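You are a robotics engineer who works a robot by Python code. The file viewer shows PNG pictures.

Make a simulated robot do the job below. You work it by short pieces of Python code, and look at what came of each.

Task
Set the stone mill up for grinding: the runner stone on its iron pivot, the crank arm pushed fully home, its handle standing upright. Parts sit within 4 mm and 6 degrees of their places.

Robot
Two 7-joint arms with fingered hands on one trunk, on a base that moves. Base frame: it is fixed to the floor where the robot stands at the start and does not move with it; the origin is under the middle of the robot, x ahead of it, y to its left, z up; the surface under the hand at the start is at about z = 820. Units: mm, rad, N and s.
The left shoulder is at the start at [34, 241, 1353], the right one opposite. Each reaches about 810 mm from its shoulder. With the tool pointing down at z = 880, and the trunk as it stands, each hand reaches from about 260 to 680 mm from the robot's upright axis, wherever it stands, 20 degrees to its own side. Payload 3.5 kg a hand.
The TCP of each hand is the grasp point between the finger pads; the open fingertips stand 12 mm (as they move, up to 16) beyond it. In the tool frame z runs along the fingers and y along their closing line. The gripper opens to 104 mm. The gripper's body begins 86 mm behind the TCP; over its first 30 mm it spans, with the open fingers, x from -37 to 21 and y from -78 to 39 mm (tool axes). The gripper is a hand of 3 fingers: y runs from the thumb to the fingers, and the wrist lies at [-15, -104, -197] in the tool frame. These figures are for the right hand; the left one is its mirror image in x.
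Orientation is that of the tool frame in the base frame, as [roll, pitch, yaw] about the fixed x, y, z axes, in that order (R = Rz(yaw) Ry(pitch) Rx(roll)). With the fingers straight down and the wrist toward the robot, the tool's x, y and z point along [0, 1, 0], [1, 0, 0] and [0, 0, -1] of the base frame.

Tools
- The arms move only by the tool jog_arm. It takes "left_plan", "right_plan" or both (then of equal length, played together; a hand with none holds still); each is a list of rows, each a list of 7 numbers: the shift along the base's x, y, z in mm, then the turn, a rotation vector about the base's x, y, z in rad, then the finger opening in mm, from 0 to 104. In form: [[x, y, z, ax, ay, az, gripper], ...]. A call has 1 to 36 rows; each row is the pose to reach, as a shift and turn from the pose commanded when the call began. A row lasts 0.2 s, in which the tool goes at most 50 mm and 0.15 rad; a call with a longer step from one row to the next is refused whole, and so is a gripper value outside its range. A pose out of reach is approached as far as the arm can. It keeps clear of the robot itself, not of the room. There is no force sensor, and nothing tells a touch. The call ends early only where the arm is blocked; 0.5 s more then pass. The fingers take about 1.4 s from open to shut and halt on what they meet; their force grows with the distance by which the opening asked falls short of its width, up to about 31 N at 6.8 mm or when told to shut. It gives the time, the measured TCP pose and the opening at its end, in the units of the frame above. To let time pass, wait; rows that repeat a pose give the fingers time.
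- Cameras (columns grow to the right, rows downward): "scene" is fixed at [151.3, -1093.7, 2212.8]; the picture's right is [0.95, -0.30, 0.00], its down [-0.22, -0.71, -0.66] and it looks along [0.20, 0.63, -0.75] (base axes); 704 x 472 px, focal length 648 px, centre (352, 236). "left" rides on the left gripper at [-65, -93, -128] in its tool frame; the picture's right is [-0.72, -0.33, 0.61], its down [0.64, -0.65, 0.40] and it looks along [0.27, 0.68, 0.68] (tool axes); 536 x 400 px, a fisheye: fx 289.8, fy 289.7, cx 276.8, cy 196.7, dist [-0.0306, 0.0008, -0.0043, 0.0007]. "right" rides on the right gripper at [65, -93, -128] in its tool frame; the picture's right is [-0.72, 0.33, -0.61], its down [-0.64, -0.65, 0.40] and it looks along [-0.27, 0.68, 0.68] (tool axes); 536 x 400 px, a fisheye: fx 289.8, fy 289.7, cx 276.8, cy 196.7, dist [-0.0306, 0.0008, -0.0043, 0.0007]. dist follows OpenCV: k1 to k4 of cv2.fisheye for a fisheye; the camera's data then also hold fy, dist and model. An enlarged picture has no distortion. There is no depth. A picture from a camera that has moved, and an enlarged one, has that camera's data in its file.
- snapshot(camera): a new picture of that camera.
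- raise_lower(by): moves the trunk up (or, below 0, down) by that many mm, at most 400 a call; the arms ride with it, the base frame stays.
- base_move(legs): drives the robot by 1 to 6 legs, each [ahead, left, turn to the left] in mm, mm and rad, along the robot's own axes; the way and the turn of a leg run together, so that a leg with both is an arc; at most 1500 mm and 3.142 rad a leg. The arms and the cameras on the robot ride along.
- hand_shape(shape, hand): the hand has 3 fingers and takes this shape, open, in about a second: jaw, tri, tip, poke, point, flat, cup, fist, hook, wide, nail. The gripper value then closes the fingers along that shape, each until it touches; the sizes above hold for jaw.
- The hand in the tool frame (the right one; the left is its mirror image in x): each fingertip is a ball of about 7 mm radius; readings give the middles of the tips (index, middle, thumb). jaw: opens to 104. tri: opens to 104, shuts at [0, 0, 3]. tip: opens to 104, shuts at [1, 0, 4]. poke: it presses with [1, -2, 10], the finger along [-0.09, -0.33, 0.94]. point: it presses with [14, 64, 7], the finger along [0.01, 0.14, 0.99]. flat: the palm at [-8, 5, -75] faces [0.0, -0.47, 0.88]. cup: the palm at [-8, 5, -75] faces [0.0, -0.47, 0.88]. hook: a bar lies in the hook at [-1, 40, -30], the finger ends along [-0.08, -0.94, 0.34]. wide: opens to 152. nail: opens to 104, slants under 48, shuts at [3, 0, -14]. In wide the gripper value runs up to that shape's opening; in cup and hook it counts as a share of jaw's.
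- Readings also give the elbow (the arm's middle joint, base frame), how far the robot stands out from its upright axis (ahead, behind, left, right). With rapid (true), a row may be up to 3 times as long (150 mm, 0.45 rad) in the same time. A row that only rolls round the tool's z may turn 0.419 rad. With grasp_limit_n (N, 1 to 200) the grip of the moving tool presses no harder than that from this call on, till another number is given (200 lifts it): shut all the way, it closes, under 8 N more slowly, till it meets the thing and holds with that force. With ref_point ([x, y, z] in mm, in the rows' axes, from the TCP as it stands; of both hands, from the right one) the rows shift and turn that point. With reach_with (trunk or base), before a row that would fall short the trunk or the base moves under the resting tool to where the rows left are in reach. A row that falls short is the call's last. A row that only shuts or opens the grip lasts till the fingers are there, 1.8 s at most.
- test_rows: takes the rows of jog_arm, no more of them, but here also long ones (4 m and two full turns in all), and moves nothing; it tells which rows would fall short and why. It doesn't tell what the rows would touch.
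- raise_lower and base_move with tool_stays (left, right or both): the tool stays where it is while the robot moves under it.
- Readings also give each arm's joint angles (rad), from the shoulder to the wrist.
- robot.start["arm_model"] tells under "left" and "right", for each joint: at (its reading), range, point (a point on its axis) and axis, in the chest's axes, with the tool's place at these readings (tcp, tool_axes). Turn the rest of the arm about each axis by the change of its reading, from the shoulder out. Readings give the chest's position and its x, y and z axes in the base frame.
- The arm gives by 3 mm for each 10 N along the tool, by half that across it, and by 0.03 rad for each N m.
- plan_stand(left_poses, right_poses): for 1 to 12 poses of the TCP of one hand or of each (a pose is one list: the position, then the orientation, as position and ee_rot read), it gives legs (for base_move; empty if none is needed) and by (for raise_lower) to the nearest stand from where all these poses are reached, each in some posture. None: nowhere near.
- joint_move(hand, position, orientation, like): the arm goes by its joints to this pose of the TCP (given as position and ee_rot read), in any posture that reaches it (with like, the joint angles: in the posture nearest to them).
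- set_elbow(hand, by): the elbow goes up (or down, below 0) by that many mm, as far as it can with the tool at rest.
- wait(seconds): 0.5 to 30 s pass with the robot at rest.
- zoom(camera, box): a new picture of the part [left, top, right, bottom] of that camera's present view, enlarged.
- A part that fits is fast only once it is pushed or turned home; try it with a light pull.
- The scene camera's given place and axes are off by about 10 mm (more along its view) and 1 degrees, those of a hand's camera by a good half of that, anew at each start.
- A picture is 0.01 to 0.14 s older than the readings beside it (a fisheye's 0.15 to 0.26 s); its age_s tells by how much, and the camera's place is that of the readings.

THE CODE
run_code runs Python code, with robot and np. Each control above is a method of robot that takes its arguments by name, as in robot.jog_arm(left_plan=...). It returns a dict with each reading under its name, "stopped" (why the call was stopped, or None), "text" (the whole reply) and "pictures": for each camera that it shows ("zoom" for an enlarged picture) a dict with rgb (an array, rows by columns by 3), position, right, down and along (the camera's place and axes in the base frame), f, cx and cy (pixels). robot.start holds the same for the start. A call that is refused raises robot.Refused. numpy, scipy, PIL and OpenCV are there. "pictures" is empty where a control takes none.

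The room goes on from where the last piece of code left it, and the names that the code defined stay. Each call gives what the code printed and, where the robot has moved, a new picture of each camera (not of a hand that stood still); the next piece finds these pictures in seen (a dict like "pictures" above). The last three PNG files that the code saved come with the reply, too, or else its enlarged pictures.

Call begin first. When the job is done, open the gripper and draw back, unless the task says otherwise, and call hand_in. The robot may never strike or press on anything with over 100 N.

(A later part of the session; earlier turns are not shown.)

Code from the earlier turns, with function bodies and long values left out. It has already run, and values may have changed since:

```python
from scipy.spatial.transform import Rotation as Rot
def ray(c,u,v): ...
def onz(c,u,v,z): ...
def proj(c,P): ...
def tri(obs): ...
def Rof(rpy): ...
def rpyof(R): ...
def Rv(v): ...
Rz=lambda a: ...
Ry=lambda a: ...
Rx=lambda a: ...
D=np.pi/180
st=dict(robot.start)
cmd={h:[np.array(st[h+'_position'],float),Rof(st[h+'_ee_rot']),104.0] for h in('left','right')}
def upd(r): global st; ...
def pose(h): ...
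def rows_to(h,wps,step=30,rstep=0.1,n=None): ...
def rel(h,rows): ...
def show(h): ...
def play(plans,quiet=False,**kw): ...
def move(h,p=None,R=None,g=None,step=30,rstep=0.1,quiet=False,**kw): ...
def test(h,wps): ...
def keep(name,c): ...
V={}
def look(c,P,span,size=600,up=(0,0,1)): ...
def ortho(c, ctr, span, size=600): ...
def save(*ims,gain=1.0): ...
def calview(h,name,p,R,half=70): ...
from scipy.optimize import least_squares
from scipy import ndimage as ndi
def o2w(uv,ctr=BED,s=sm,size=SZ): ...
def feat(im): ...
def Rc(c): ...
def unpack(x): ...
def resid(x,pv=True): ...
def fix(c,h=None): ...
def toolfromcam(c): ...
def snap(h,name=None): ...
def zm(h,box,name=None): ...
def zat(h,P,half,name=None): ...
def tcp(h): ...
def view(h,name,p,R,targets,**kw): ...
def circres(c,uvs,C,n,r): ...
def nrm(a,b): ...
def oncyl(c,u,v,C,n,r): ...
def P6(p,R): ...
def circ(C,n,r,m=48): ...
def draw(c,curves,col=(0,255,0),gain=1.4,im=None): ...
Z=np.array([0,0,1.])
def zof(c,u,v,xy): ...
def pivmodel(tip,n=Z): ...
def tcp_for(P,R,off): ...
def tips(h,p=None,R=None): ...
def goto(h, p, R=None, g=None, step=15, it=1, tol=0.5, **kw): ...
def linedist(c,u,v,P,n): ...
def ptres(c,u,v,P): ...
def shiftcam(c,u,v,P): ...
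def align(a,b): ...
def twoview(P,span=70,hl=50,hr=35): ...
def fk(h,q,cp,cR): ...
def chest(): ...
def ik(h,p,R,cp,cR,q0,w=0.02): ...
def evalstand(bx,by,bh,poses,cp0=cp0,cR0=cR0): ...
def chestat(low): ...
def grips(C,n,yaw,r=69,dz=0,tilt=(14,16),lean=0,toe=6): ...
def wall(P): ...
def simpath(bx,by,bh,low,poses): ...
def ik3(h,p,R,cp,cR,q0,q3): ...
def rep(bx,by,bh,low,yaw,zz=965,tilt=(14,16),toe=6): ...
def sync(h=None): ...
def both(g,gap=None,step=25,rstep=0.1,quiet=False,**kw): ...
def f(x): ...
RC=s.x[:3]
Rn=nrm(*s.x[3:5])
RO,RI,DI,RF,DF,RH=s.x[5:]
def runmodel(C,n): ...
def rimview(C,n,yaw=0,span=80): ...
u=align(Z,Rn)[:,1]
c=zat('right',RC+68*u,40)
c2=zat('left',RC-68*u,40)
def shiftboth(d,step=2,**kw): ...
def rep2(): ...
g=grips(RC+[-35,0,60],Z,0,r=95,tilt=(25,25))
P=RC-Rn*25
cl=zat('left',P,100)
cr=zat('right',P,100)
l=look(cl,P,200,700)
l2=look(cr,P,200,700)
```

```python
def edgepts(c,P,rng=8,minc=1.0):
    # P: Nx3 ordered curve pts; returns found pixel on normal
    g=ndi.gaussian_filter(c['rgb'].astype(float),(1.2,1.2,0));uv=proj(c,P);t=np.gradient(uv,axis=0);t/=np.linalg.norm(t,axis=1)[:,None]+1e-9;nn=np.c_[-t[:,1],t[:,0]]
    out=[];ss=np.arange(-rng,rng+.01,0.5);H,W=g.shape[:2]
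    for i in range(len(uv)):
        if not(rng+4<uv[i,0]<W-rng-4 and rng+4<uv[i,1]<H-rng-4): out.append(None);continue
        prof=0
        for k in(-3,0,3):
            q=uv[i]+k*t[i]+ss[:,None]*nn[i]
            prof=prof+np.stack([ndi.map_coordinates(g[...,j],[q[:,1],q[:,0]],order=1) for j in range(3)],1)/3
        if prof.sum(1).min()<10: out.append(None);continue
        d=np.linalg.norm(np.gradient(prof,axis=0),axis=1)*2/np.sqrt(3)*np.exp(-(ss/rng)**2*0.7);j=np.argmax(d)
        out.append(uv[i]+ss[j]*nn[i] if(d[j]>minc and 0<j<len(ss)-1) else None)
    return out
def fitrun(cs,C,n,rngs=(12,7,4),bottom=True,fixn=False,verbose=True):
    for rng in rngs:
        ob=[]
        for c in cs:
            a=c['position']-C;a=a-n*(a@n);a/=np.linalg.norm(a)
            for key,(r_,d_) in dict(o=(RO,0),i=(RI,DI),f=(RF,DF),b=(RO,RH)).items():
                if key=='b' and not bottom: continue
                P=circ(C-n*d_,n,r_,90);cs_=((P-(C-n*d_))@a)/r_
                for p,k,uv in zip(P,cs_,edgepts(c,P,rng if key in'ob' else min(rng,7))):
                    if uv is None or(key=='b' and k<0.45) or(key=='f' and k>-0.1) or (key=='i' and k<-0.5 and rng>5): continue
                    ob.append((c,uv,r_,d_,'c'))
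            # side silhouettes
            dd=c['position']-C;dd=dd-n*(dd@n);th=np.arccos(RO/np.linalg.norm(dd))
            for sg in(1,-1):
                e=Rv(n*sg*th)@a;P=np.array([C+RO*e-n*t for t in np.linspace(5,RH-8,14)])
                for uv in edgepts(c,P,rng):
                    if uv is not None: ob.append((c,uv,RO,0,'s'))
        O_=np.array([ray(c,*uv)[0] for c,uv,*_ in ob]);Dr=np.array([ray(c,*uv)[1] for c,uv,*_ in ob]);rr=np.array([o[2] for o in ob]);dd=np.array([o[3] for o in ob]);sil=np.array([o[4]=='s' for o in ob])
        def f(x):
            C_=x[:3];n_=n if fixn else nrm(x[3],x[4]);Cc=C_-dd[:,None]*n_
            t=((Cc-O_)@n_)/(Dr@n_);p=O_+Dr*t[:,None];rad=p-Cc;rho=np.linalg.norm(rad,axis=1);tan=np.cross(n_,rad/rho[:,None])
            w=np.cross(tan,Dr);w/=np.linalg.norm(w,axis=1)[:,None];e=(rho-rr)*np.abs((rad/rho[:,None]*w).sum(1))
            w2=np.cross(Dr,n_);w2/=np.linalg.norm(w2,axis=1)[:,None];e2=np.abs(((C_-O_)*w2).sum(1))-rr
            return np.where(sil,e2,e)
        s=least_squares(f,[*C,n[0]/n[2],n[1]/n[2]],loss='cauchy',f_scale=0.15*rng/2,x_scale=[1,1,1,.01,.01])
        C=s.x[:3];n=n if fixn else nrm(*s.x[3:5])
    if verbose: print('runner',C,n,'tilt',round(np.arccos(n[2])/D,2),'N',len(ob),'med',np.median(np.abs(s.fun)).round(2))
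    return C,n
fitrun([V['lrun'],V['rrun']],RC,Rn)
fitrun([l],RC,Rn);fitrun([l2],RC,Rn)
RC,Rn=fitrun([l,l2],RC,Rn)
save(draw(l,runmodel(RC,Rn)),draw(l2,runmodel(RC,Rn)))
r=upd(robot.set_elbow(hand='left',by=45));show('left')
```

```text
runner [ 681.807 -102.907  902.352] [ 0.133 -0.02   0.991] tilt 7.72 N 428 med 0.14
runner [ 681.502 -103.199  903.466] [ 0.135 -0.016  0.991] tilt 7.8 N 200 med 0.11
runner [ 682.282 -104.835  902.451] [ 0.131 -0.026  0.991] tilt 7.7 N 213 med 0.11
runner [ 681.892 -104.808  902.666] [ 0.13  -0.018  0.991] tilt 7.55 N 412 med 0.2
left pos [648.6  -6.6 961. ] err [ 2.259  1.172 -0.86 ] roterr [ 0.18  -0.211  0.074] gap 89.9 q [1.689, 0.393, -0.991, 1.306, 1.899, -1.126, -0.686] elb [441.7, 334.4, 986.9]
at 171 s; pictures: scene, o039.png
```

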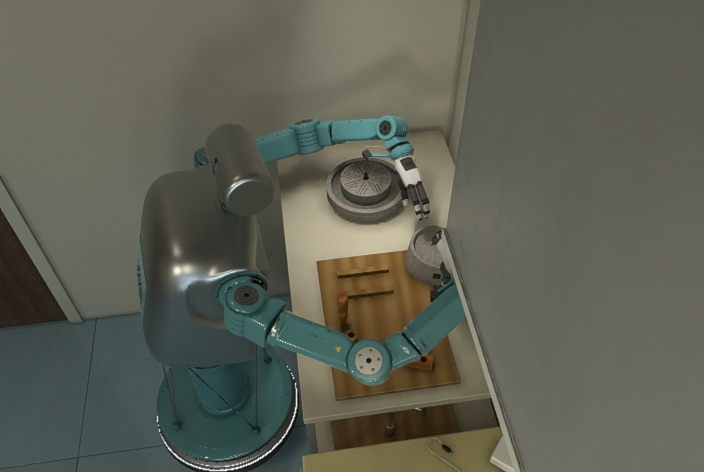

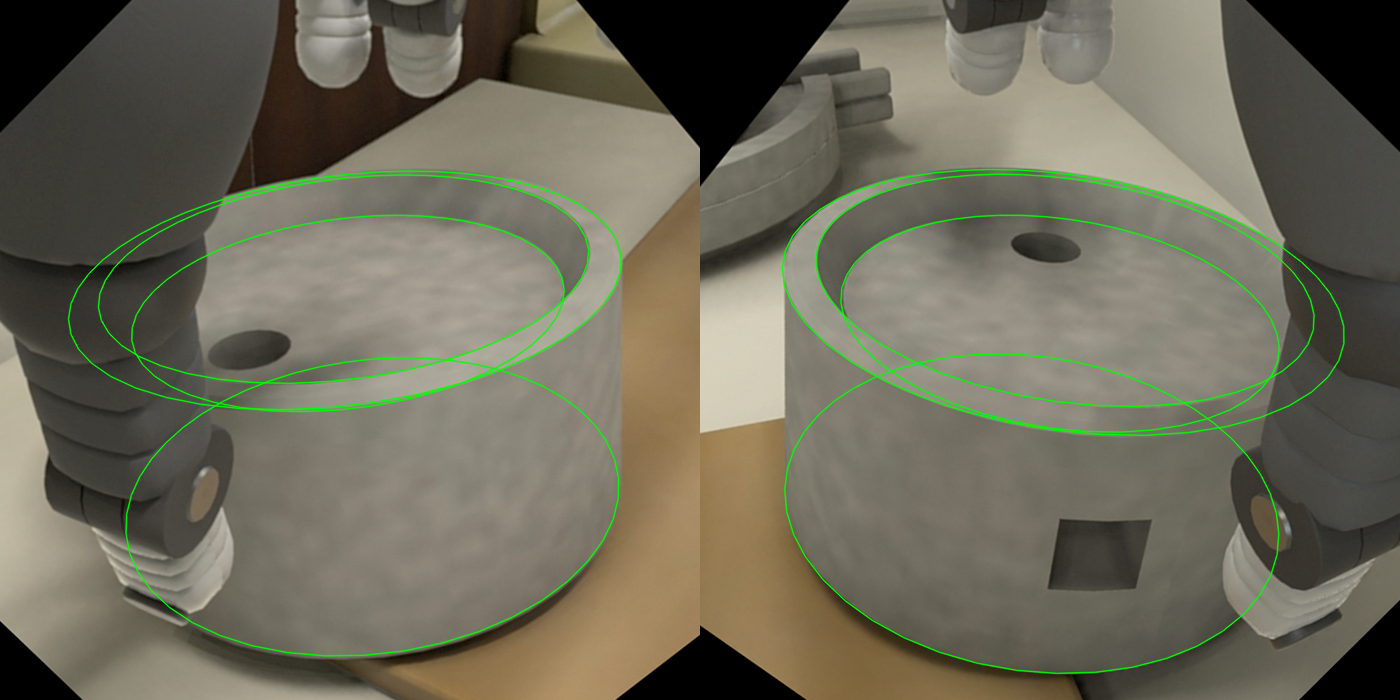

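```python
RC=np.array([681.9,-104.4,902.7]);TL=(30,30)
def G(C,n,yaw=0,r=70.4,dz=-5.8):
    g=grips(C+0.8*(align(Z,n)@Rz(yaw*D))[:,0],n,yaw,r=r,dz=dz,tilt=TL);return g
g=G(RC,Rn,r=78,dz=25)
for h in g: test(h,[g[h],G(RC,Rn)[h]])
both(g,44,step=15,rstep=0.05)
both(G(RC,Rn,r=72,dz=4),44,step=6)
both(G(RC,Rn),44,step=3)
upd(robot.wait(seconds=0.5));rep2()
both(G(RC,Rn),24);upd(robot.wait(seconds=0.5));rep2()
save(*rimview(RC,Rn))
```

```text
every row is in reach
left fingertips at the last pose, as now bent (base frame): [[681.0, -81.0, 919.0], [699.0, -79.0, 917.0], [674.0, 12.0, 870.0]]
every row is in reach
right fingertips at the last pose, as now bent (base frame): [[680.0, -128.0, 919.0], [698.0, -130.0, 917.0], [674.0, -219.0, 866.0]]
left pos [686.3 -24.3 928.5] err [ 0.26   2.571 -0.312] roterr [-0.021  0.123  0.014] gap 42.9 q [1.688, 0.22, -0.981, 0.904, 2.009, -1.192, -0.881] elb [453.3, 281.5, 982.9]
right pos [ 684.8 -184.1  925. ] err [-1.053 -1.255 -0.946] roterr [ 0.056 -0.162 -0.192] gap 43.1 q [1.696, 0.592, -1.019, 0.82, 2.29, -1.477, -1.161] elb [419.6, -388.7, 991.1]
left pos [684.6 -31.3 907.1] err [ 1.3    1.185 -0.784] roterr [ 0.092  0.135 -0.001] gap 44.0 q [1.637, 0.213, -0.984, 0.916, 1.991, -1.161, -0.904] elb [454.6, 282.7, 975.5]
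right pos [ 682.8 -177.4  903.3] err [-0.327 -0.94  -1.939] roterr [-0.12  -0.201 -0.284] gap 43.6 q [1.644, 0.599, -1.03, 0.859, 2.297, -1.431, -1.185] elb [416.0, -390.4, 981.3]
left pos [681.9 -31.8 898. ] err [-0.123  2.104 -0.139] roterr [0.098 0.078 0.056] gap 44.0 q [1.614, 0.215, -0.984, 0.93, 1.983, -1.147, -0.911] elb [449.6, 284.5, 969.1]
right pos [ 683.  -174.7  895.9] err [ 1.146 -0.019  0.347] roterr [-0.12  -0.201 -0.284] gap 43.6 q [1.625, 0.599, -1.028, 0.866, 2.292, -1.421, -1.196] elb [413.0, -392.9, 979.0]
left dev [ 0.1  1.8 -0.1] rot [ 0.1  0.1 -0.1] gap 44.0 | right dev [ 0.9 -0.1 -0.6] rot [ 0.  -0.1 -0.2] gap 43.6 | 
left pos [681.9 -31.8 898.1] err [-0.123  2.104 -0.039] roterr [0.098 0.078 0.056] gap 23.8 q [1.614, 0.215, -0.984, 0.929, 1.984, -1.148, -0.911] elb [449.6, 284.5, 969.1]
right pos [ 683.1 -174.7  896.1] err [ 1.246 -0.019  0.547] roterr [-0.12  -0.201 -0.284] gap 25.0 q [1.625, 0.599, -1.028, 0.866, 2.292, -1.421, -1.196] elb [413.0, -392.9, 979.0]
left dev [ 0.1  1.7 -0.1] rot [ 0.1  0.1 -0.1] gap 24.8 | right dev [ 0.9 -0.1 -0.5] rot [ 0.  -0.1 -0.2] gap 24.1 | 
left tcp in stone [ 1.16  71.646 -5.833] cmd [ 0.8 70.4 -5.8] tips [(52.5, 0.2), (56.1, 0.4), (87.2, -18.4)] gap 24.8
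right tcp in stone [  1.637 -70.686  -7.205] cmd [  0.8 -70.4  -5.8] tips [(51.4, -1.5), (54.7, -0.3), (85.7, -19.4)] gap 24.1
at 177 s; pictures: scene, right, left, o040.png
```

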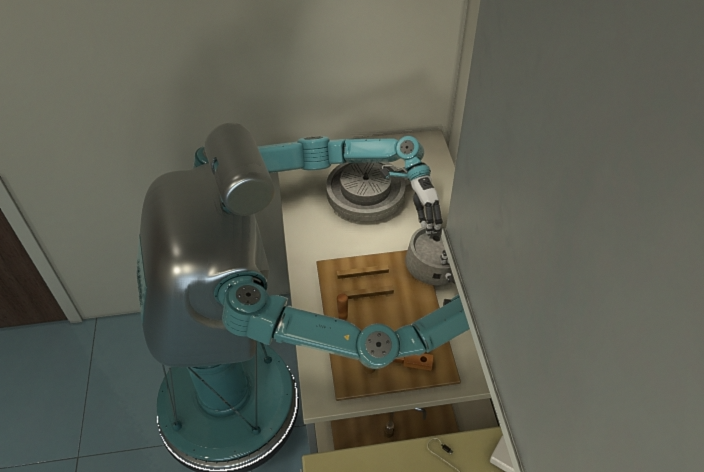

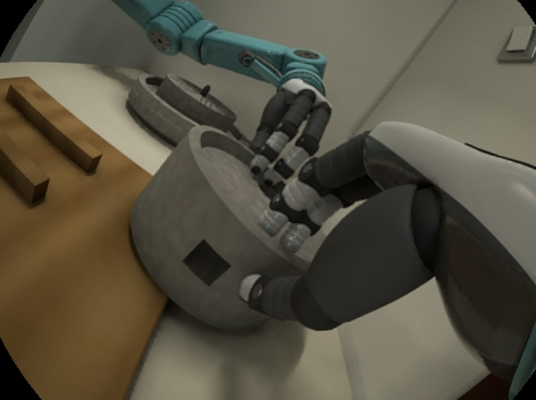

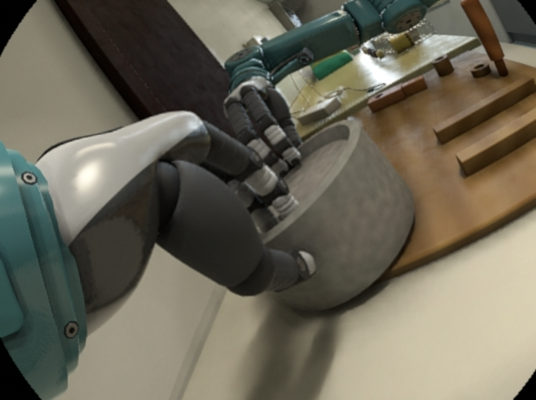

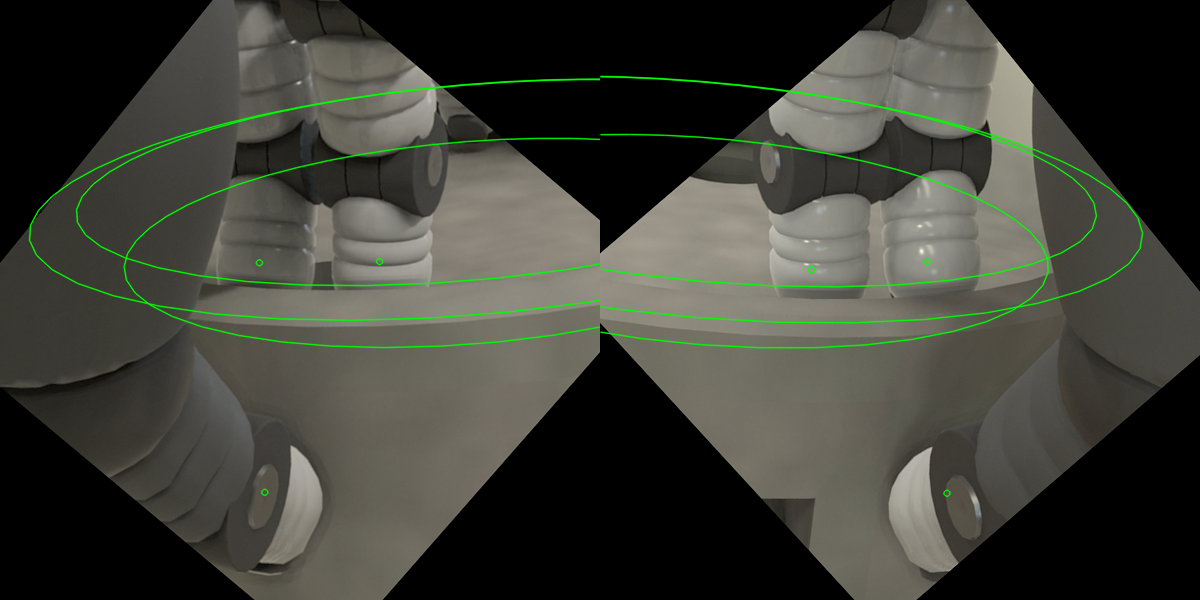

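```python
U=align(Z,Rn)[:,1]
def squeeze(dl,dr,gap=None,u=None,step=1.5):
    u=U if u is None else u
    return both({'left':(cmd['left'][0]-dl*u,cmd['left'][1]),'right':(cmd['right'][0]+dr*u,cmd['right'][1])},gap,step=step,quiet=True)
def rep3():
    rep2()
    for h in('left','right'):
        p,R=tcp(h);T=tips(h,(p+pose(h)[0])/2,R);Rs=align(Z,Rn)
        print('   ',h,st[h+'_fingertips'],[(round(float(np.hypot(*(Rs.T@(t-RC))[:2])),1),round(float((t-RC)@Rn),1)) for t in T])
squeeze(4.0,2.5);upd(robot.wait(seconds=0.5));rep3()
squeeze(0,0,14);upd(robot.wait(seconds=0.7));rep3()
squeeze(3,3);upd(robot.wait(seconds=0.7));rep3()
squeeze(0,0,8);upd(robot.wait(seconds=0.7));rep3()
save(*rimview(RC,Rn))
```

```text
left dev [-0.7  1.6 -0.4] rot [ 0.1  0.1 -0.1] gap 24.8 | right dev [-0.5 -0.9 -0.6] rot [-0.  -0.2 -0.2] gap 24.1 | 
    left [[-8.6, 19.2, 4.1], [9.3, 18.7, 3.5], [-0.7, -19.9, 3.1]] [(48.9, -0.3), (52.3, -0.0), (83.6, -18.9)]
    right [[9.1, 19.1, 4.4], [-8.7, 19.4, 3.3], [-0.1, -19.2, 3.0]] [(49.7, -0.7), (52.6, 0.5), (83.9, -18.6)]
left dev [0.7 1.9 0.4] rot [ 0.  0. -0.] gap 17.3 | right dev [-1.1 -1.1  0.1] rot [ 0.1 -0.2 -0.2] gap 16.9 | 
    left [[-7.5, 13.9, 3.9], [8.0, 15.8, 4.1], [0.0, -16.1, 3.2]] [(53.8, -1.8), (54.6, -1.0), (80.6, -16.1)]
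    right [[9.1, 13.2, 2.8], [-9.1, 13.8, 3.2], [-0.1, -13.8, 3.1]] [(55.9, -1.7), (57.5, -1.6), (79.4, -15.4)]
left dev [0.7 4.  0.8] rot [ 0.   0.1 -0.1] gap 18.0 | right dev [-0.3 -3.1  0.5] rot [ 0.  -0.3 -0.4] gap 16.4 | 
    left [[-7.8, 13.2, 3.3], [7.9, 13.2, 3.7], [0.0, -17.8, 2.2]] [(53.8, -1.3), (56.0, -1.7), (81.6, -15.8)]
    right [[8.6, 12.5, 3.4], [-9.0, 13.0, 3.0], [0.0, -14.6, 3.0]] [(55.0, -2.0), (57.3, -1.3), (79.1, -15.2)]
left dev [0.7 3.9 0.8] rot [ 0.   0.1 -0.1] gap 18.0 | right dev [-0.3 -3.2  0.5] rot [ 0.  -0.3 -0.4] gap 16.4 | 
    left [[-7.8, 13.2, 3.3], [7.9, 13.2, 3.7], [0.0, -17.8, 2.2]] [(53.7, -1.3), (55.9, -1.6), (81.6, -15.8)]
    right [[8.6, 12.5, 3.4], [-9.0, 13.0, 3.0], [0.0, -14.6, 3.0]] [(55.1, -2.0), (57.4, -1.3), (79.1, -15.2)]
left tcp in stone [ 0.842 67.029 -4.695] cmd [ 0.8 63.4 -5.8] tips [(53.5, -0.9), (55.5, -1.3), (81.3, -15.5)] gap 18.0
right tcp in stone [  0.419 -67.091  -5.333] cmd [  0.8 -64.9  -5.8] tips [(54.1, -2.0), (56.4, -1.4), (78.2, -15.2)] gap 16.4
at 182 s; pictures: scene, right, left, o041.png
```

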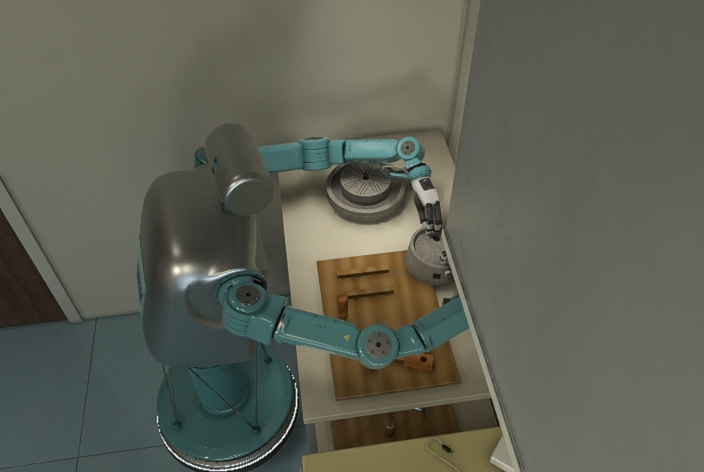

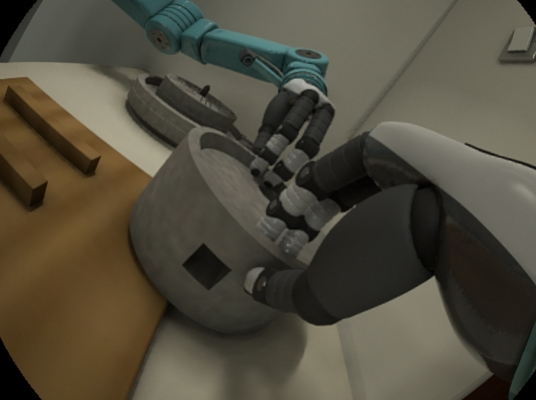

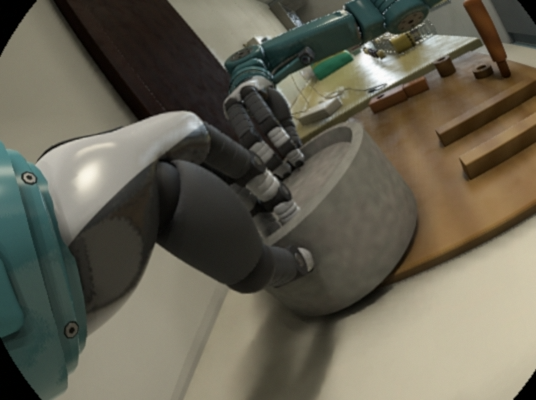

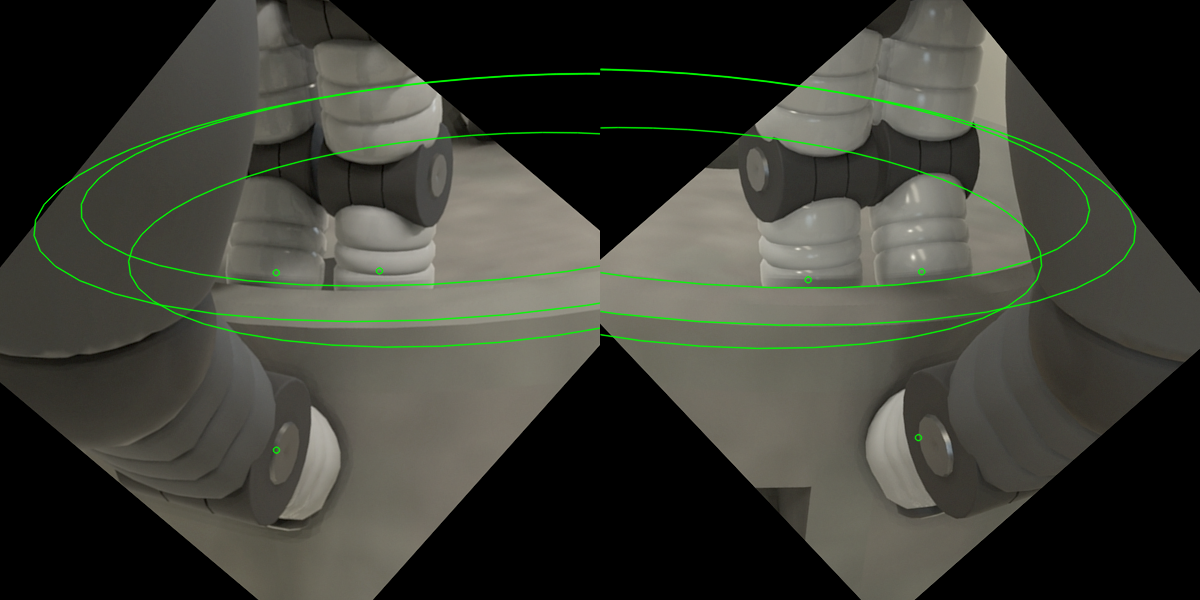

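```python
squeeze(3,3);upd(robot.wait(seconds=0.7));rep3()
def runnow(C,n,span=200,show_=True,half=110):
    P=C-n*25
    cl=zat('left',P,half);cr=zat('right',P,half)
    l=look(cl,P,span,700);l2=look(cr,P,span,700)
    C,n=fitrun([l,l2],C,n)
    if show_: save(draw(l,runmodel(C,n)),draw(l2,runmodel(C,n)))
    return C,n
C1,n1=runnow(RC,Rn,show_=False)
for i in range(3):
    shiftboth(Z*4,step=1.5);upd(robot.wait(seconds=0.5));rep3()
    C1,n1=runnow(C1,n1,show_=(i==2))
```

```text
left dev [0.7 5.4 0.5] rot [ 0.3 -0.   0. ] gap 18.4 | right dev [ 0.1 -4.   0.4] rot [-0.3 -0.1 -0.4] gap 16.8 | 
    left [[-8.3, 10.8, 3.2], [7.9, 13.2, 3.7], [0.0, -17.7, 3.3]] [(54.4, -2.7), (54.5, -2.0), (79.5, -16.9)]
    right [[8.6, 12.5, 3.4], [-9.0, 13.0, 3.0], [-0.3, -16.4, 3.3]] [(52.9, -2.1), (55.4, -1.5), (78.4, -16.4)]
runner [ 681.732 -104.553  902.093] [ 0.134 -0.019  0.991] tilt 7.76 N 398 med 0.21
left dev [ 0.3  4.9 -1.7] rot [0.4 0.3 0.1] gap 17.8 | right dev [-0.6 -3.2 -1.2] rot [-0.2 -0.2 -0.3] gap 16.2 | 
    left [[-8.3, 10.8, 3.2], [7.9, 13.2, 3.7], [1.3, -19.7, 3.2]] [(53.9, -1.0), (53.9, -0.4), (80.9, -16.1)]
    right [[8.6, 12.5, 3.4], [-9.0, 13.0, 3.0], [-1.2, -18.3, 3.2]] [(52.2, 0.2), (54.4, 0.9), (79.4, -14.9)]
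runner [ 682.137 -104.158  902.258] [ 0.133 -0.02   0.991] tilt 7.71 N 403 med 0.23
left dev [ 1.9  3.9 -2.5] rot [ 0.4  0.2 -0. ] gap 17.8 | right dev [ 0.2 -3.1 -2.9] rot [-0.3 -0.1 -0.4] gap 16.0 | 
    left [[-8.3, 10.8, 3.2], [7.9, 13.2, 3.7], [0.1, -19.7, 3.4]] [(52.9, 2.4), (53.2, 3.1), (79.8, -12.8)]
    right [[8.6, 12.5, 3.4], [-9.0, 13.0, 3.0], [-1.1, -18.3, 4.0]] [(51.9, 2.6), (54.3, 3.2), (78.8, -13.2)]
runner [ 682.326 -105.64   901.293] [ 0.137 -0.025  0.99 ] tilt 8.01 N 419 med 0.32
left dev [ 1.8  3.1 -2.6] rot [ 0.4  0.2 -0. ] gap 17.5 | right dev [ 1.4 -3.3 -1.5] rot [-0.2 -0.1 -0.4] gap 16.0 | 
    left [[-8.3, 10.8, 3.2], [7.9, 13.2, 3.7], [1.4, -19.9, 3.2]] [(52.2, 6.2), (52.3, 7.0), (79.4, -9.0)]
    right [[8.6, 12.5, 3.4], [-9.0, 13.0, 3.0], [-1.1, -18.4, 3.5]] [(52.0, 8.1), (54.5, 8.8), (79.2, -7.3)]
runner [ 682.855 -105.193  901.76 ] [ 0.137 -0.022  0.99 ] tilt 7.95 N 388 med 0.31
at 199 s; pictures: scene, right, left, o042.png
```

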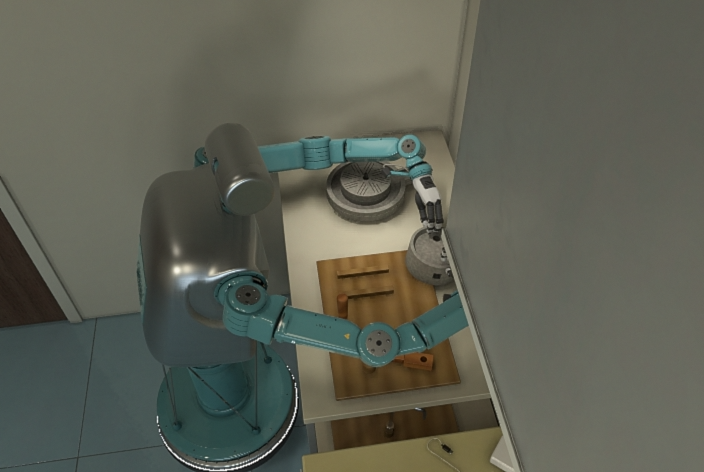

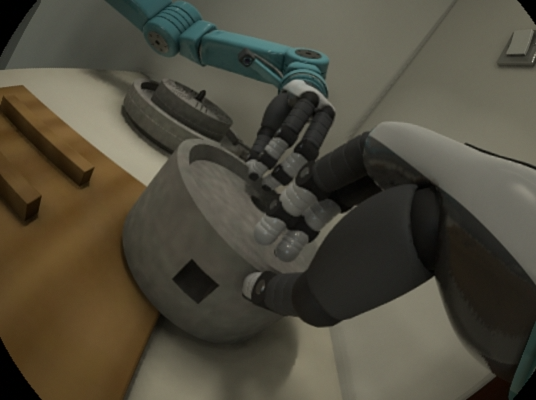

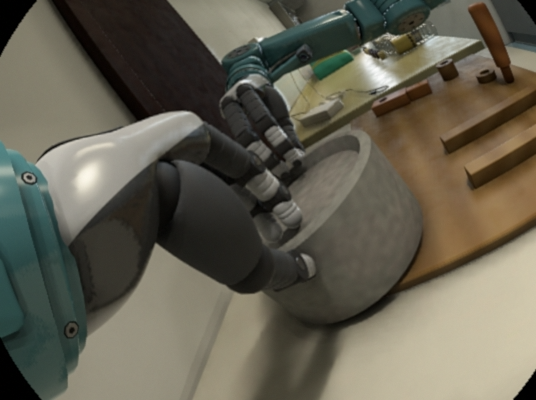

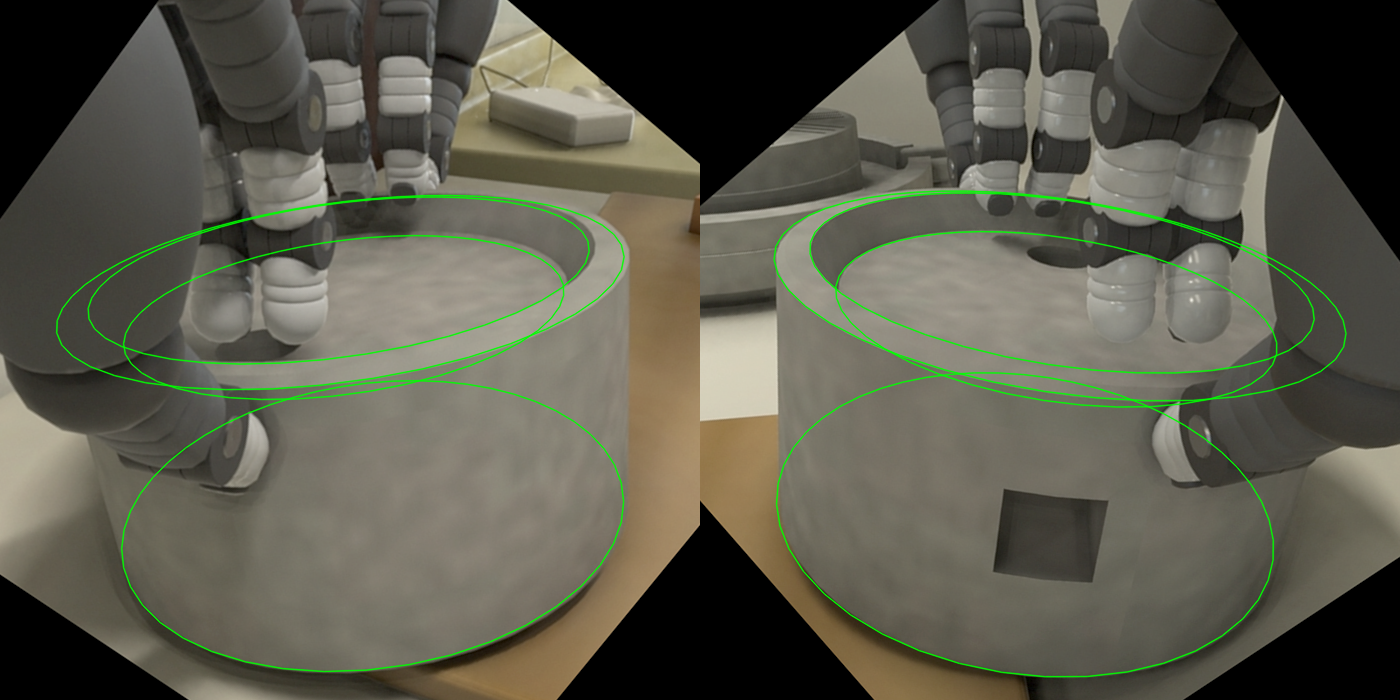

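```python
def forces(tilt=30,base={'left':(1.6,-0.4),'right':(0.9,-0.6)},u=None,n=None):
    u=U if u is None else u;o=''
    for h,sg in(('left',1),('right',-1)):
        p,R=tcp(h);p=(p+pose(h)[0])/2;d=p-cmd[h][0]-sg*base[h][0]*u-base[h][1]*Z
        dt=R.T@d;F=R@(dt/np.array([.15,.15,.3]));o+=f"{h}: out {sg*F@u:.0f} down {-F[2]:.0f} fx {F[0]:.0f} gap {st[h+'_finger_gap']} | "
    print('t',st['time'],o)
upd(robot.wait(seconds=0.5));forces()
upd(robot.wait(seconds=4));forces();rep3()
# release and go back to the start grip
squeeze(-10,-8.5,30,step=3)
both(G(RC,Rn,dz=-6.8),30,step=3);squeeze(4,2.5);upd(robot.wait(seconds=0.5));rep3();forces()
squeeze(3,3,0);upd(robot.wait(seconds=1.0));rep3();forces()
squeeze(4,4);upd(robot.wait(seconds=1.0));rep3();forces()
save(*rimview(RC,Rn))
```

```text
t 201.2 left: out 11 down 12 fx 12 gap 17.5 | right: out 15 down 7 fx 9 gap 16.0 | 
t 205.5 left: out 11 down 12 fx 12 gap 17.5 | right: out 15 down 7 fx 9 gap 16.0 | 
left dev [ 1.8  3.  -2.6] rot [ 0.4  0.2 -0. ] gap 17.5 | right dev [ 1.4 -3.3 -1.5] rot [-0.2 -0.2 -0.4] gap 16.0 | 
    left [[-8.3, 10.8, 3.2], [7.9, 13.2, 3.7], [1.4, -19.9, 3.2]] [(52.1, 6.2), (52.3, 7.0), (79.4, -9.0)]
    right [[8.6, 12.5, 3.4], [-9.0, 13.0, 3.0], [-1.1, -18.4, 3.5]] [(52.0, 8.1), (54.5, 8.8), (79.2, -7.3)]
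left pos [682.1 -32.9 896.3] err [ 0.207  0.986 -0.848] roterr [ 0.224 -0.024 -0.073] gap 30.1 q [1.606, 0.213, -0.969, 0.929, 1.969, -1.155, -0.913] elb [449.7, 280.8, 968.2]
right pos [ 680.7 -175.6  892.8] err [-1.024 -0.938 -1.762] roterr [ 0.107 -0.225 -0.257] gap 29.9 q [1.611, 0.6, -1.007, 0.876, 2.276, -1.421, -1.19] elb [412.4, -389.3, 974.0]
left dev [ 1.   1.2 -0.3] rot [ 0.1  0.1 -0.1] gap 30.1 | right dev [-0.9 -1.  -0.5] rot [ 0.1 -0.1 -0.3] gap 29.9 | 
    left [[-7.3, 21.8, 4.1], [8.3, 21.6, 3.9], [-0.4, -23.5, 2.8]] [(46.1, 0.3), (49.4, 0.4), (86.4, -21.1)]
    right [[9.8, 22.2, 4.5], [-9.0, 21.2, 3.7], [-0.1, -23.3, 2.9]] [(47.1, -0.2), (51.1, 0.0), (87.5, -21.6)]
t 210.5 left: out -3 down -1 fx 7 gap 30.1 | right: out 1 down -0 fx -6 gap 29.9 | 
left dev [2.  1.6 1.2] rot [-0.1  0.1  0. ] gap 18.9 | right dev [-1.3 -1.2  0.5] rot [ 0.2 -0.2 -0.2] gap 18.1 | 
    left [[-9.0, 14.4, 3.7], [8.3, 15.4, 3.0], [-0.4, -18.5, 3.3]] [(50.1, -1.4), (52.7, -0.3), (79.3, -17.5)]
    right [[9.2, 13.6, 4.3], [-9.2, 13.6, 3.4], [-0.7, -18.0, 3.0]] [(51.9, -3.4), (54.6, -2.6), (80.1, -18.1)]
t 212.3 left: out -2 down -6 fx 13 gap 18.9 | right: out 0 down -4 fx -9 gap 18.1 | 
left dev [1.3 4.  2.7] rot [0.1 0.1 0.1] gap 18.8 | right dev [-0.7 -3.8  1.3] rot [-0.1 -0.2 -0.3] gap 17.8 | 
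    left [[-9.5, 11.9, 3.8], [10.0, 14.1, 3.0], [0.2, -21.1, 4.0]] [(50.7, -1.4), (52.5, 0.4), (79.6, -18.0)]
    right [[9.3, 13.0, 2.6], [-9.2, 12.5, 3.4], [-0.1, -18.6, 2.2]] [(51.8, -1.3), (54.2, -2.2), (79.6, -16.7)]
t 214.0 left: out 10 down -9 fx 8 gap 18.8 | right: out 14 down -4 fx -5 gap 17.8 | 
left tcp in stone [ 1.516 63.339 -3.198] cmd [ 0.8 59.4 -6.8] tips [(50.6, -0.5), (52.4, 1.2), (79.6, -17.2)] gap 18.8
right tcp in stone [  0.414 -64.236  -5.951] cmd [  0.8 -60.9  -6.8] tips [(51.3, -1.7), (53.9, -2.6), (79.2, -17.2)] gap 17.8
at 214 s; pictures: scene, right, left, o043.png
```

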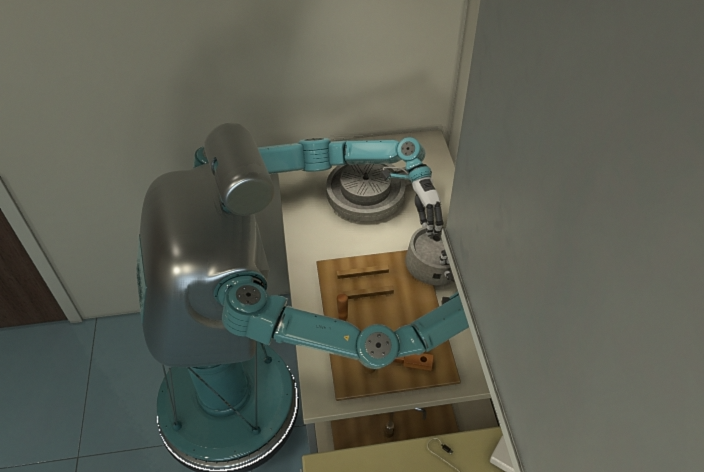

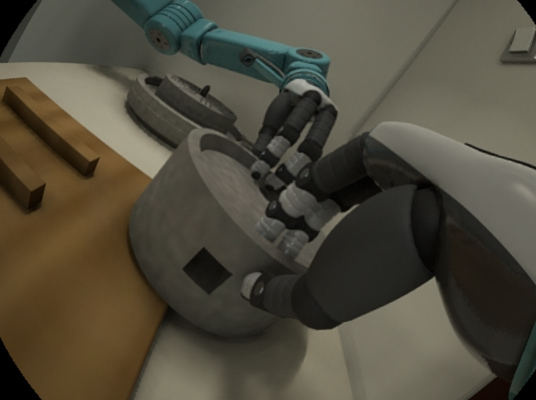

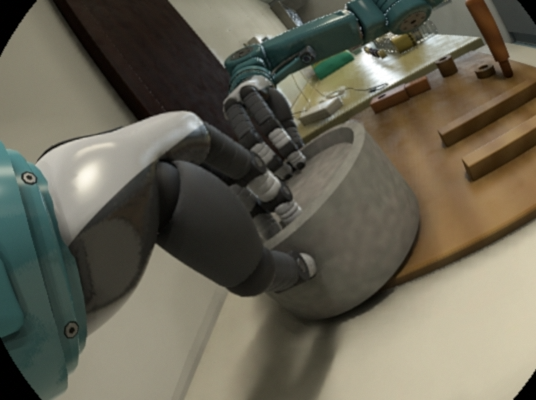

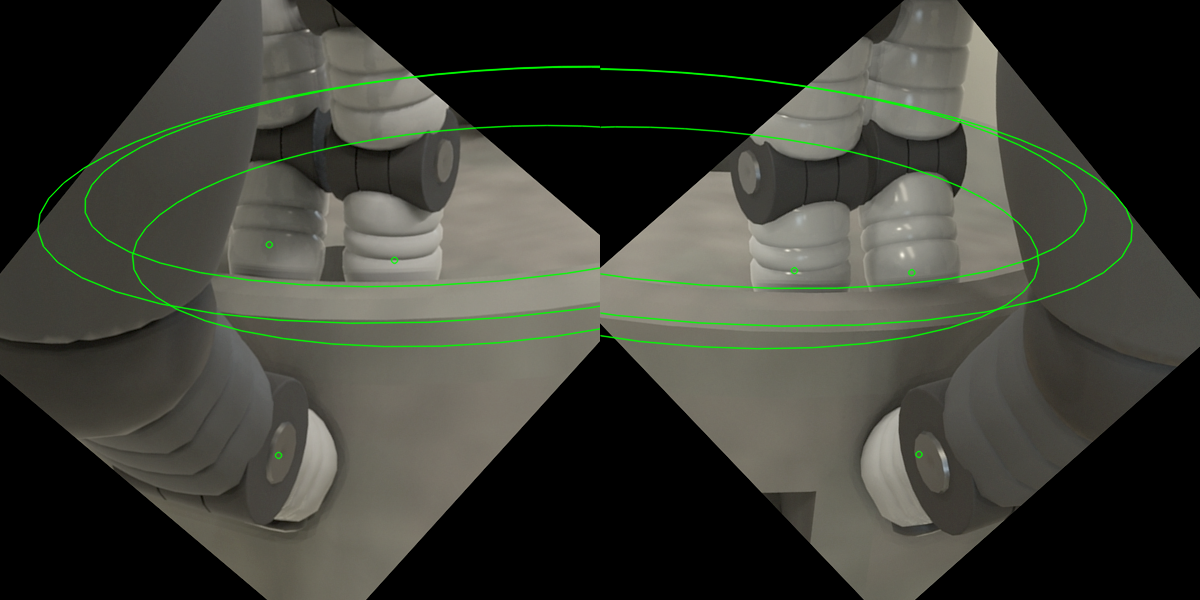

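```python
shiftboth(Z*2)
for i in range(5):
    r=squeeze(3,3);upd(robot.wait(seconds=0.5))
    if r['stopped']: break
    forces();rep3()
save(*rimview(RC,Rn))
```

```text
t 215.6 left: out 20 down 3 fx 9 gap 19.7 | right: out 26 down 8 fx -9 gap 17.7 | 
left dev [1.4 5.1 0.3] rot [0.5 0.2 0.1] gap 19.7 | right dev [-1.3 -5.2 -1.1] rot [-0.4 -0.2 -0.3] gap 17.7 | 
    left [[-9.1, 11.8, 2.8], [9.4, 13.1, 2.4], [1.3, -22.8, 3.3]] [(49.3, -1.1), (51.6, -0.1), (79.8, -18.6)]
    right [[7.4, 12.1, 2.6], [-9.2, 12.5, 3.4], [-1.2, -20.6, 3.0]] [(51.0, -2.3), (52.6, -2.7), (79.6, -18.8)]
t 217.6 left: out 26 down -1 fx 13 gap 20.7 | right: out 27 down 2 fx -9 gap 18.2 | 
left dev [2.1 6.4 1.5] rot [ 0.6 -0.1  0.2] gap 20.7 | right dev [-1.2 -5.8  0.7] rot [-0.6 -0.1 -0.3] gap 18.2 | 
    left [[-8.9, 10.8, 3.5], [9.4, 13.1, 2.4], [0.5, -24.0, 3.0]] [(48.2, -0.9), (50.2, 1.2), (79.3, -17.5)]
    right [[7.4, 12.1, 2.6], [-9.2, 12.5, 3.4], [-0.6, -23.2, 2.8]] [(48.6, -0.6), (50.2, -1.0), (79.5, -18.0)]
t 219.9 left: out 34 down -1 fx 5 gap 21.7 | right: out 34 down 1 fx -1 gap 19.0 | 
left dev [0.9 7.9 2.1] rot [0.9 0.  0.2] gap 21.7 | right dev [-0.1 -7.2  1.4] rot [-0.7 -0.1 -0.5] gap 19.0 | 
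    left [[-8.9, 10.8, 3.5], [9.4, 13.1, 2.4], [1.9, -26.4, 2.2]] [(46.8, -0.6), (48.4, 1.5), (80.5, -17.6)]
    right [[7.4, 12.1, 2.6], [-9.2, 12.5, 3.4], [-1.8, -25.0, 4.0]] [(46.8, 0.4), (48.8, -0.1), (78.9, -19.0)]
t 222.0 left: out 41 down -0 fx 6 gap 22.3 | right: out 36 down -1 fx 2 gap 20.1 | 
left dev [1.1 9.1 2.3] rot [ 0.9 -0.   0.2] gap 22.3 | right dev [ 0.5 -7.7  1.9] rot [-0.9 -0.1 -0.5] gap 20.1 | 
    left [[-8.9, 10.8, 3.5], [9.4, 13.1, 2.4], [1.8, -27.5, 2.8]] [(45.0, -0.4), (46.7, 1.7), (79.3, -18.4)]
    right [[7.4, 12.1, 2.6], [-9.2, 12.5, 3.4], [-1.6, -27.2, 3.7]] [(44.2, 0.9), (46.5, 0.5), (78.5, -19.2)]
t 224.1 left: out 48 down -4 fx 9 gap 23.4 | right: out 46 down -6 fx -1 gap 20.8 | 
left dev [ 1.6 10.7  3.8] rot [1.2 0.  0.2] gap 23.4 | right dev [ 0.  -9.9  3.9] rot [-1.  -0.2 -0.6] gap 20.8 | 
    left [[-8.9, 10.8, 3.5], [9.4, 13.1, 2.4], [1.9, -29.9, 2.2]] [(43.5, 1.1), (45.4, 3.2), (80.4, -17.4)]
    right [[7.4, 12.1, 2.6], [-9.2, 12.5, 3.4], [-0.8, -28.8, 3.5]] [(43.5, 2.8), (45.5, 2.4), (79.1, -17.8)]
left tcp in stone [ 2.285 54.747 -0.892] cmd [ 0.54  44.437 -4.817] tips [(43.0, 1.2), (45.2, 3.3), (79.9, -17.3)] gap 23.4
right tcp in stone [ -0.578 -55.661  -1.202] cmd [  0.54  -45.863  -4.817] tips [(43.5, 2.4), (45.4, 2.0), (79.1, -18.3)] gap 20.8
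at 226 s; pictures: scene, right, left, o044.png
```

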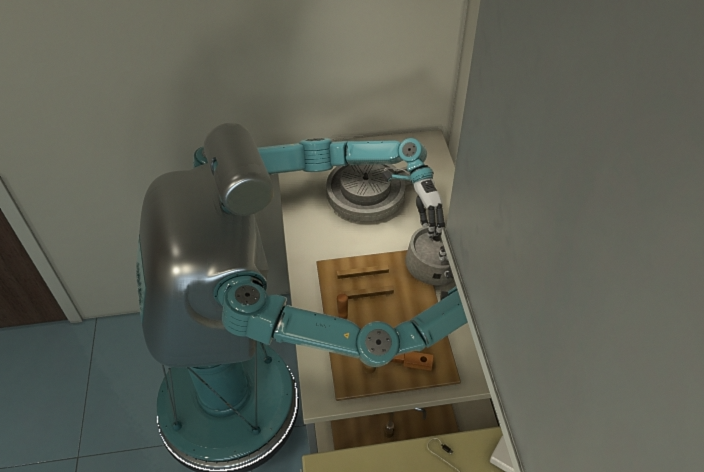

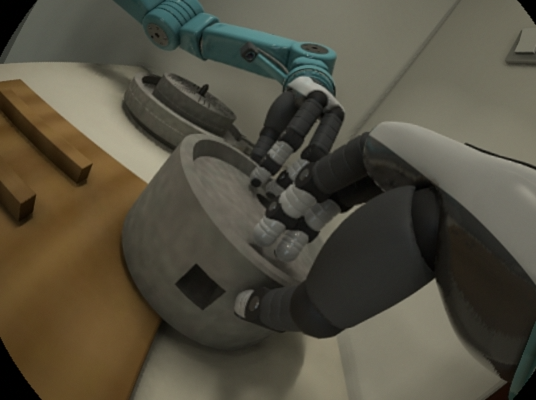

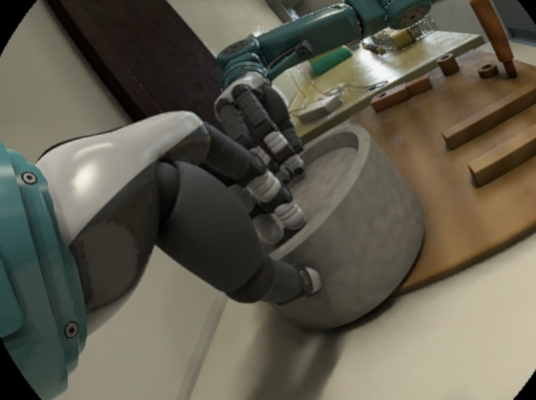

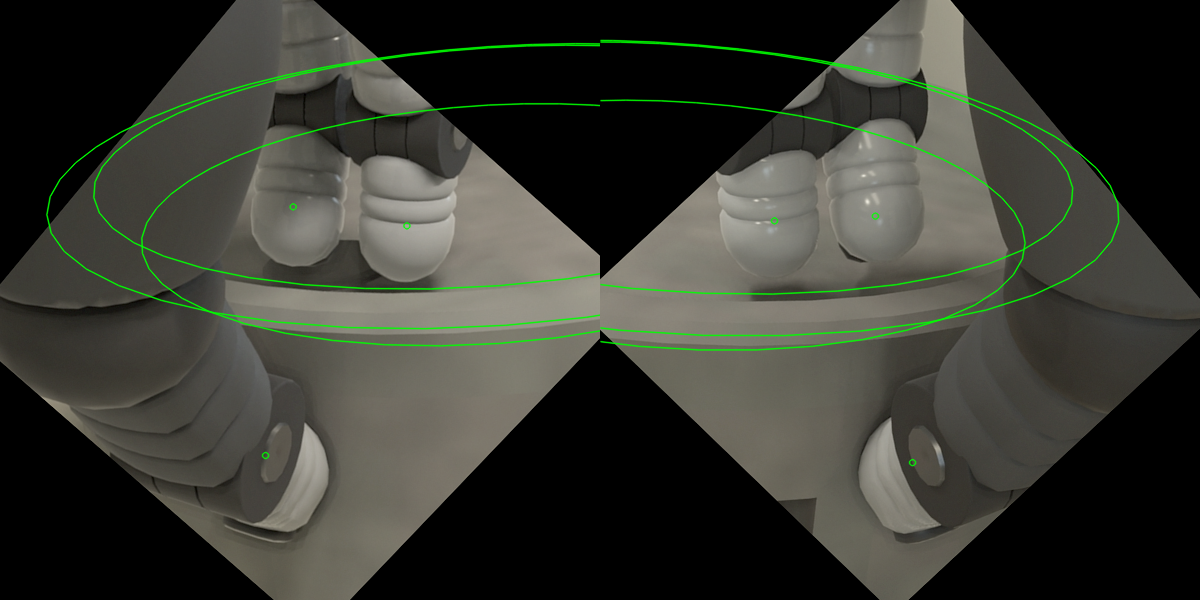

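```python
def thumbs(C,n):
    o=''
    for h in('left','right'):
        p,R=tcp(h);T=tips(h,(p+pose(h)[0])/2,R);Rs=align(Z,n)
        o+=f"{h} thumb {np.round(Rs.T@(T[2]-C),1)} fingers z {np.round((T[:2]-C)@n,1)} | "
    print(o)
C1,n1=RC,Rn
for i in range(4):
    shiftboth(Z*4,step=2);upd(robot.wait(seconds=0.5));forces()
    C1,n1=runnow(C1,n1,show_=(i==3));thumbs(C1,n1)
```

```text
t 229.4 left: out 45 down 8 fx 12 gap 23.4 | right: out 45 down 6 fx 0 gap 21.0 | 
runner [ 681.603 -105.371  901.706] [ 0.134 -0.022  0.991] tilt 7.81 N 405 med 0.2
left thumb [  0.7  80.1 -17.7] fingers z [2.6 4.7] | right thumb [ -1.4 -77.7 -16.3] fingers z [4.7 4.4] | 
t 233.8 left: out 42 down 15 fx 16 gap 22.8 | right: out 45 down 13 fx -5 gap 20.3 | 
runner [ 682.186 -104.443  902.426] [ 0.134 -0.023  0.991] tilt 7.82 N 415 med 0.26
left thumb [  1.1  79.4 -17.4] fingers z [3.7 5.9] | right thumb [ -2.  -79.1 -15.5] fingers z [6.1 5.7] | 
t 238.3 left: out 35 down 22 fx 16 gap 22.8 | right: out 42 down 24 fx -1 gap 20.4 | 
runner [ 681.692 -103.453  902.554] [ 0.128 -0.021  0.992] tilt 7.45 N 398 med 0.24
left thumb [  1.   78.4 -17. ] fingers z [5.7 7.7] | right thumb [ -1.8 -79.8 -15.8] fingers z [6.9 6.4] | 
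t 242.7 left: out 40 down 31 fx 17 gap 22.6 | right: out 46 down 31 fx -0 gap 19.8 | 
runner [ 682.086 -104.136  902.144] [ 0.132 -0.024  0.991] tilt 7.73 N 395 med 0.2
left thumb [  0.6  79.5 -15.1] fingers z [7.8 9.9] | right thumb [ -1.1 -80.4 -12.9] fingers z [9.9 9.4] |
at 246 s; pictures: scene, right, left, o045.png
```

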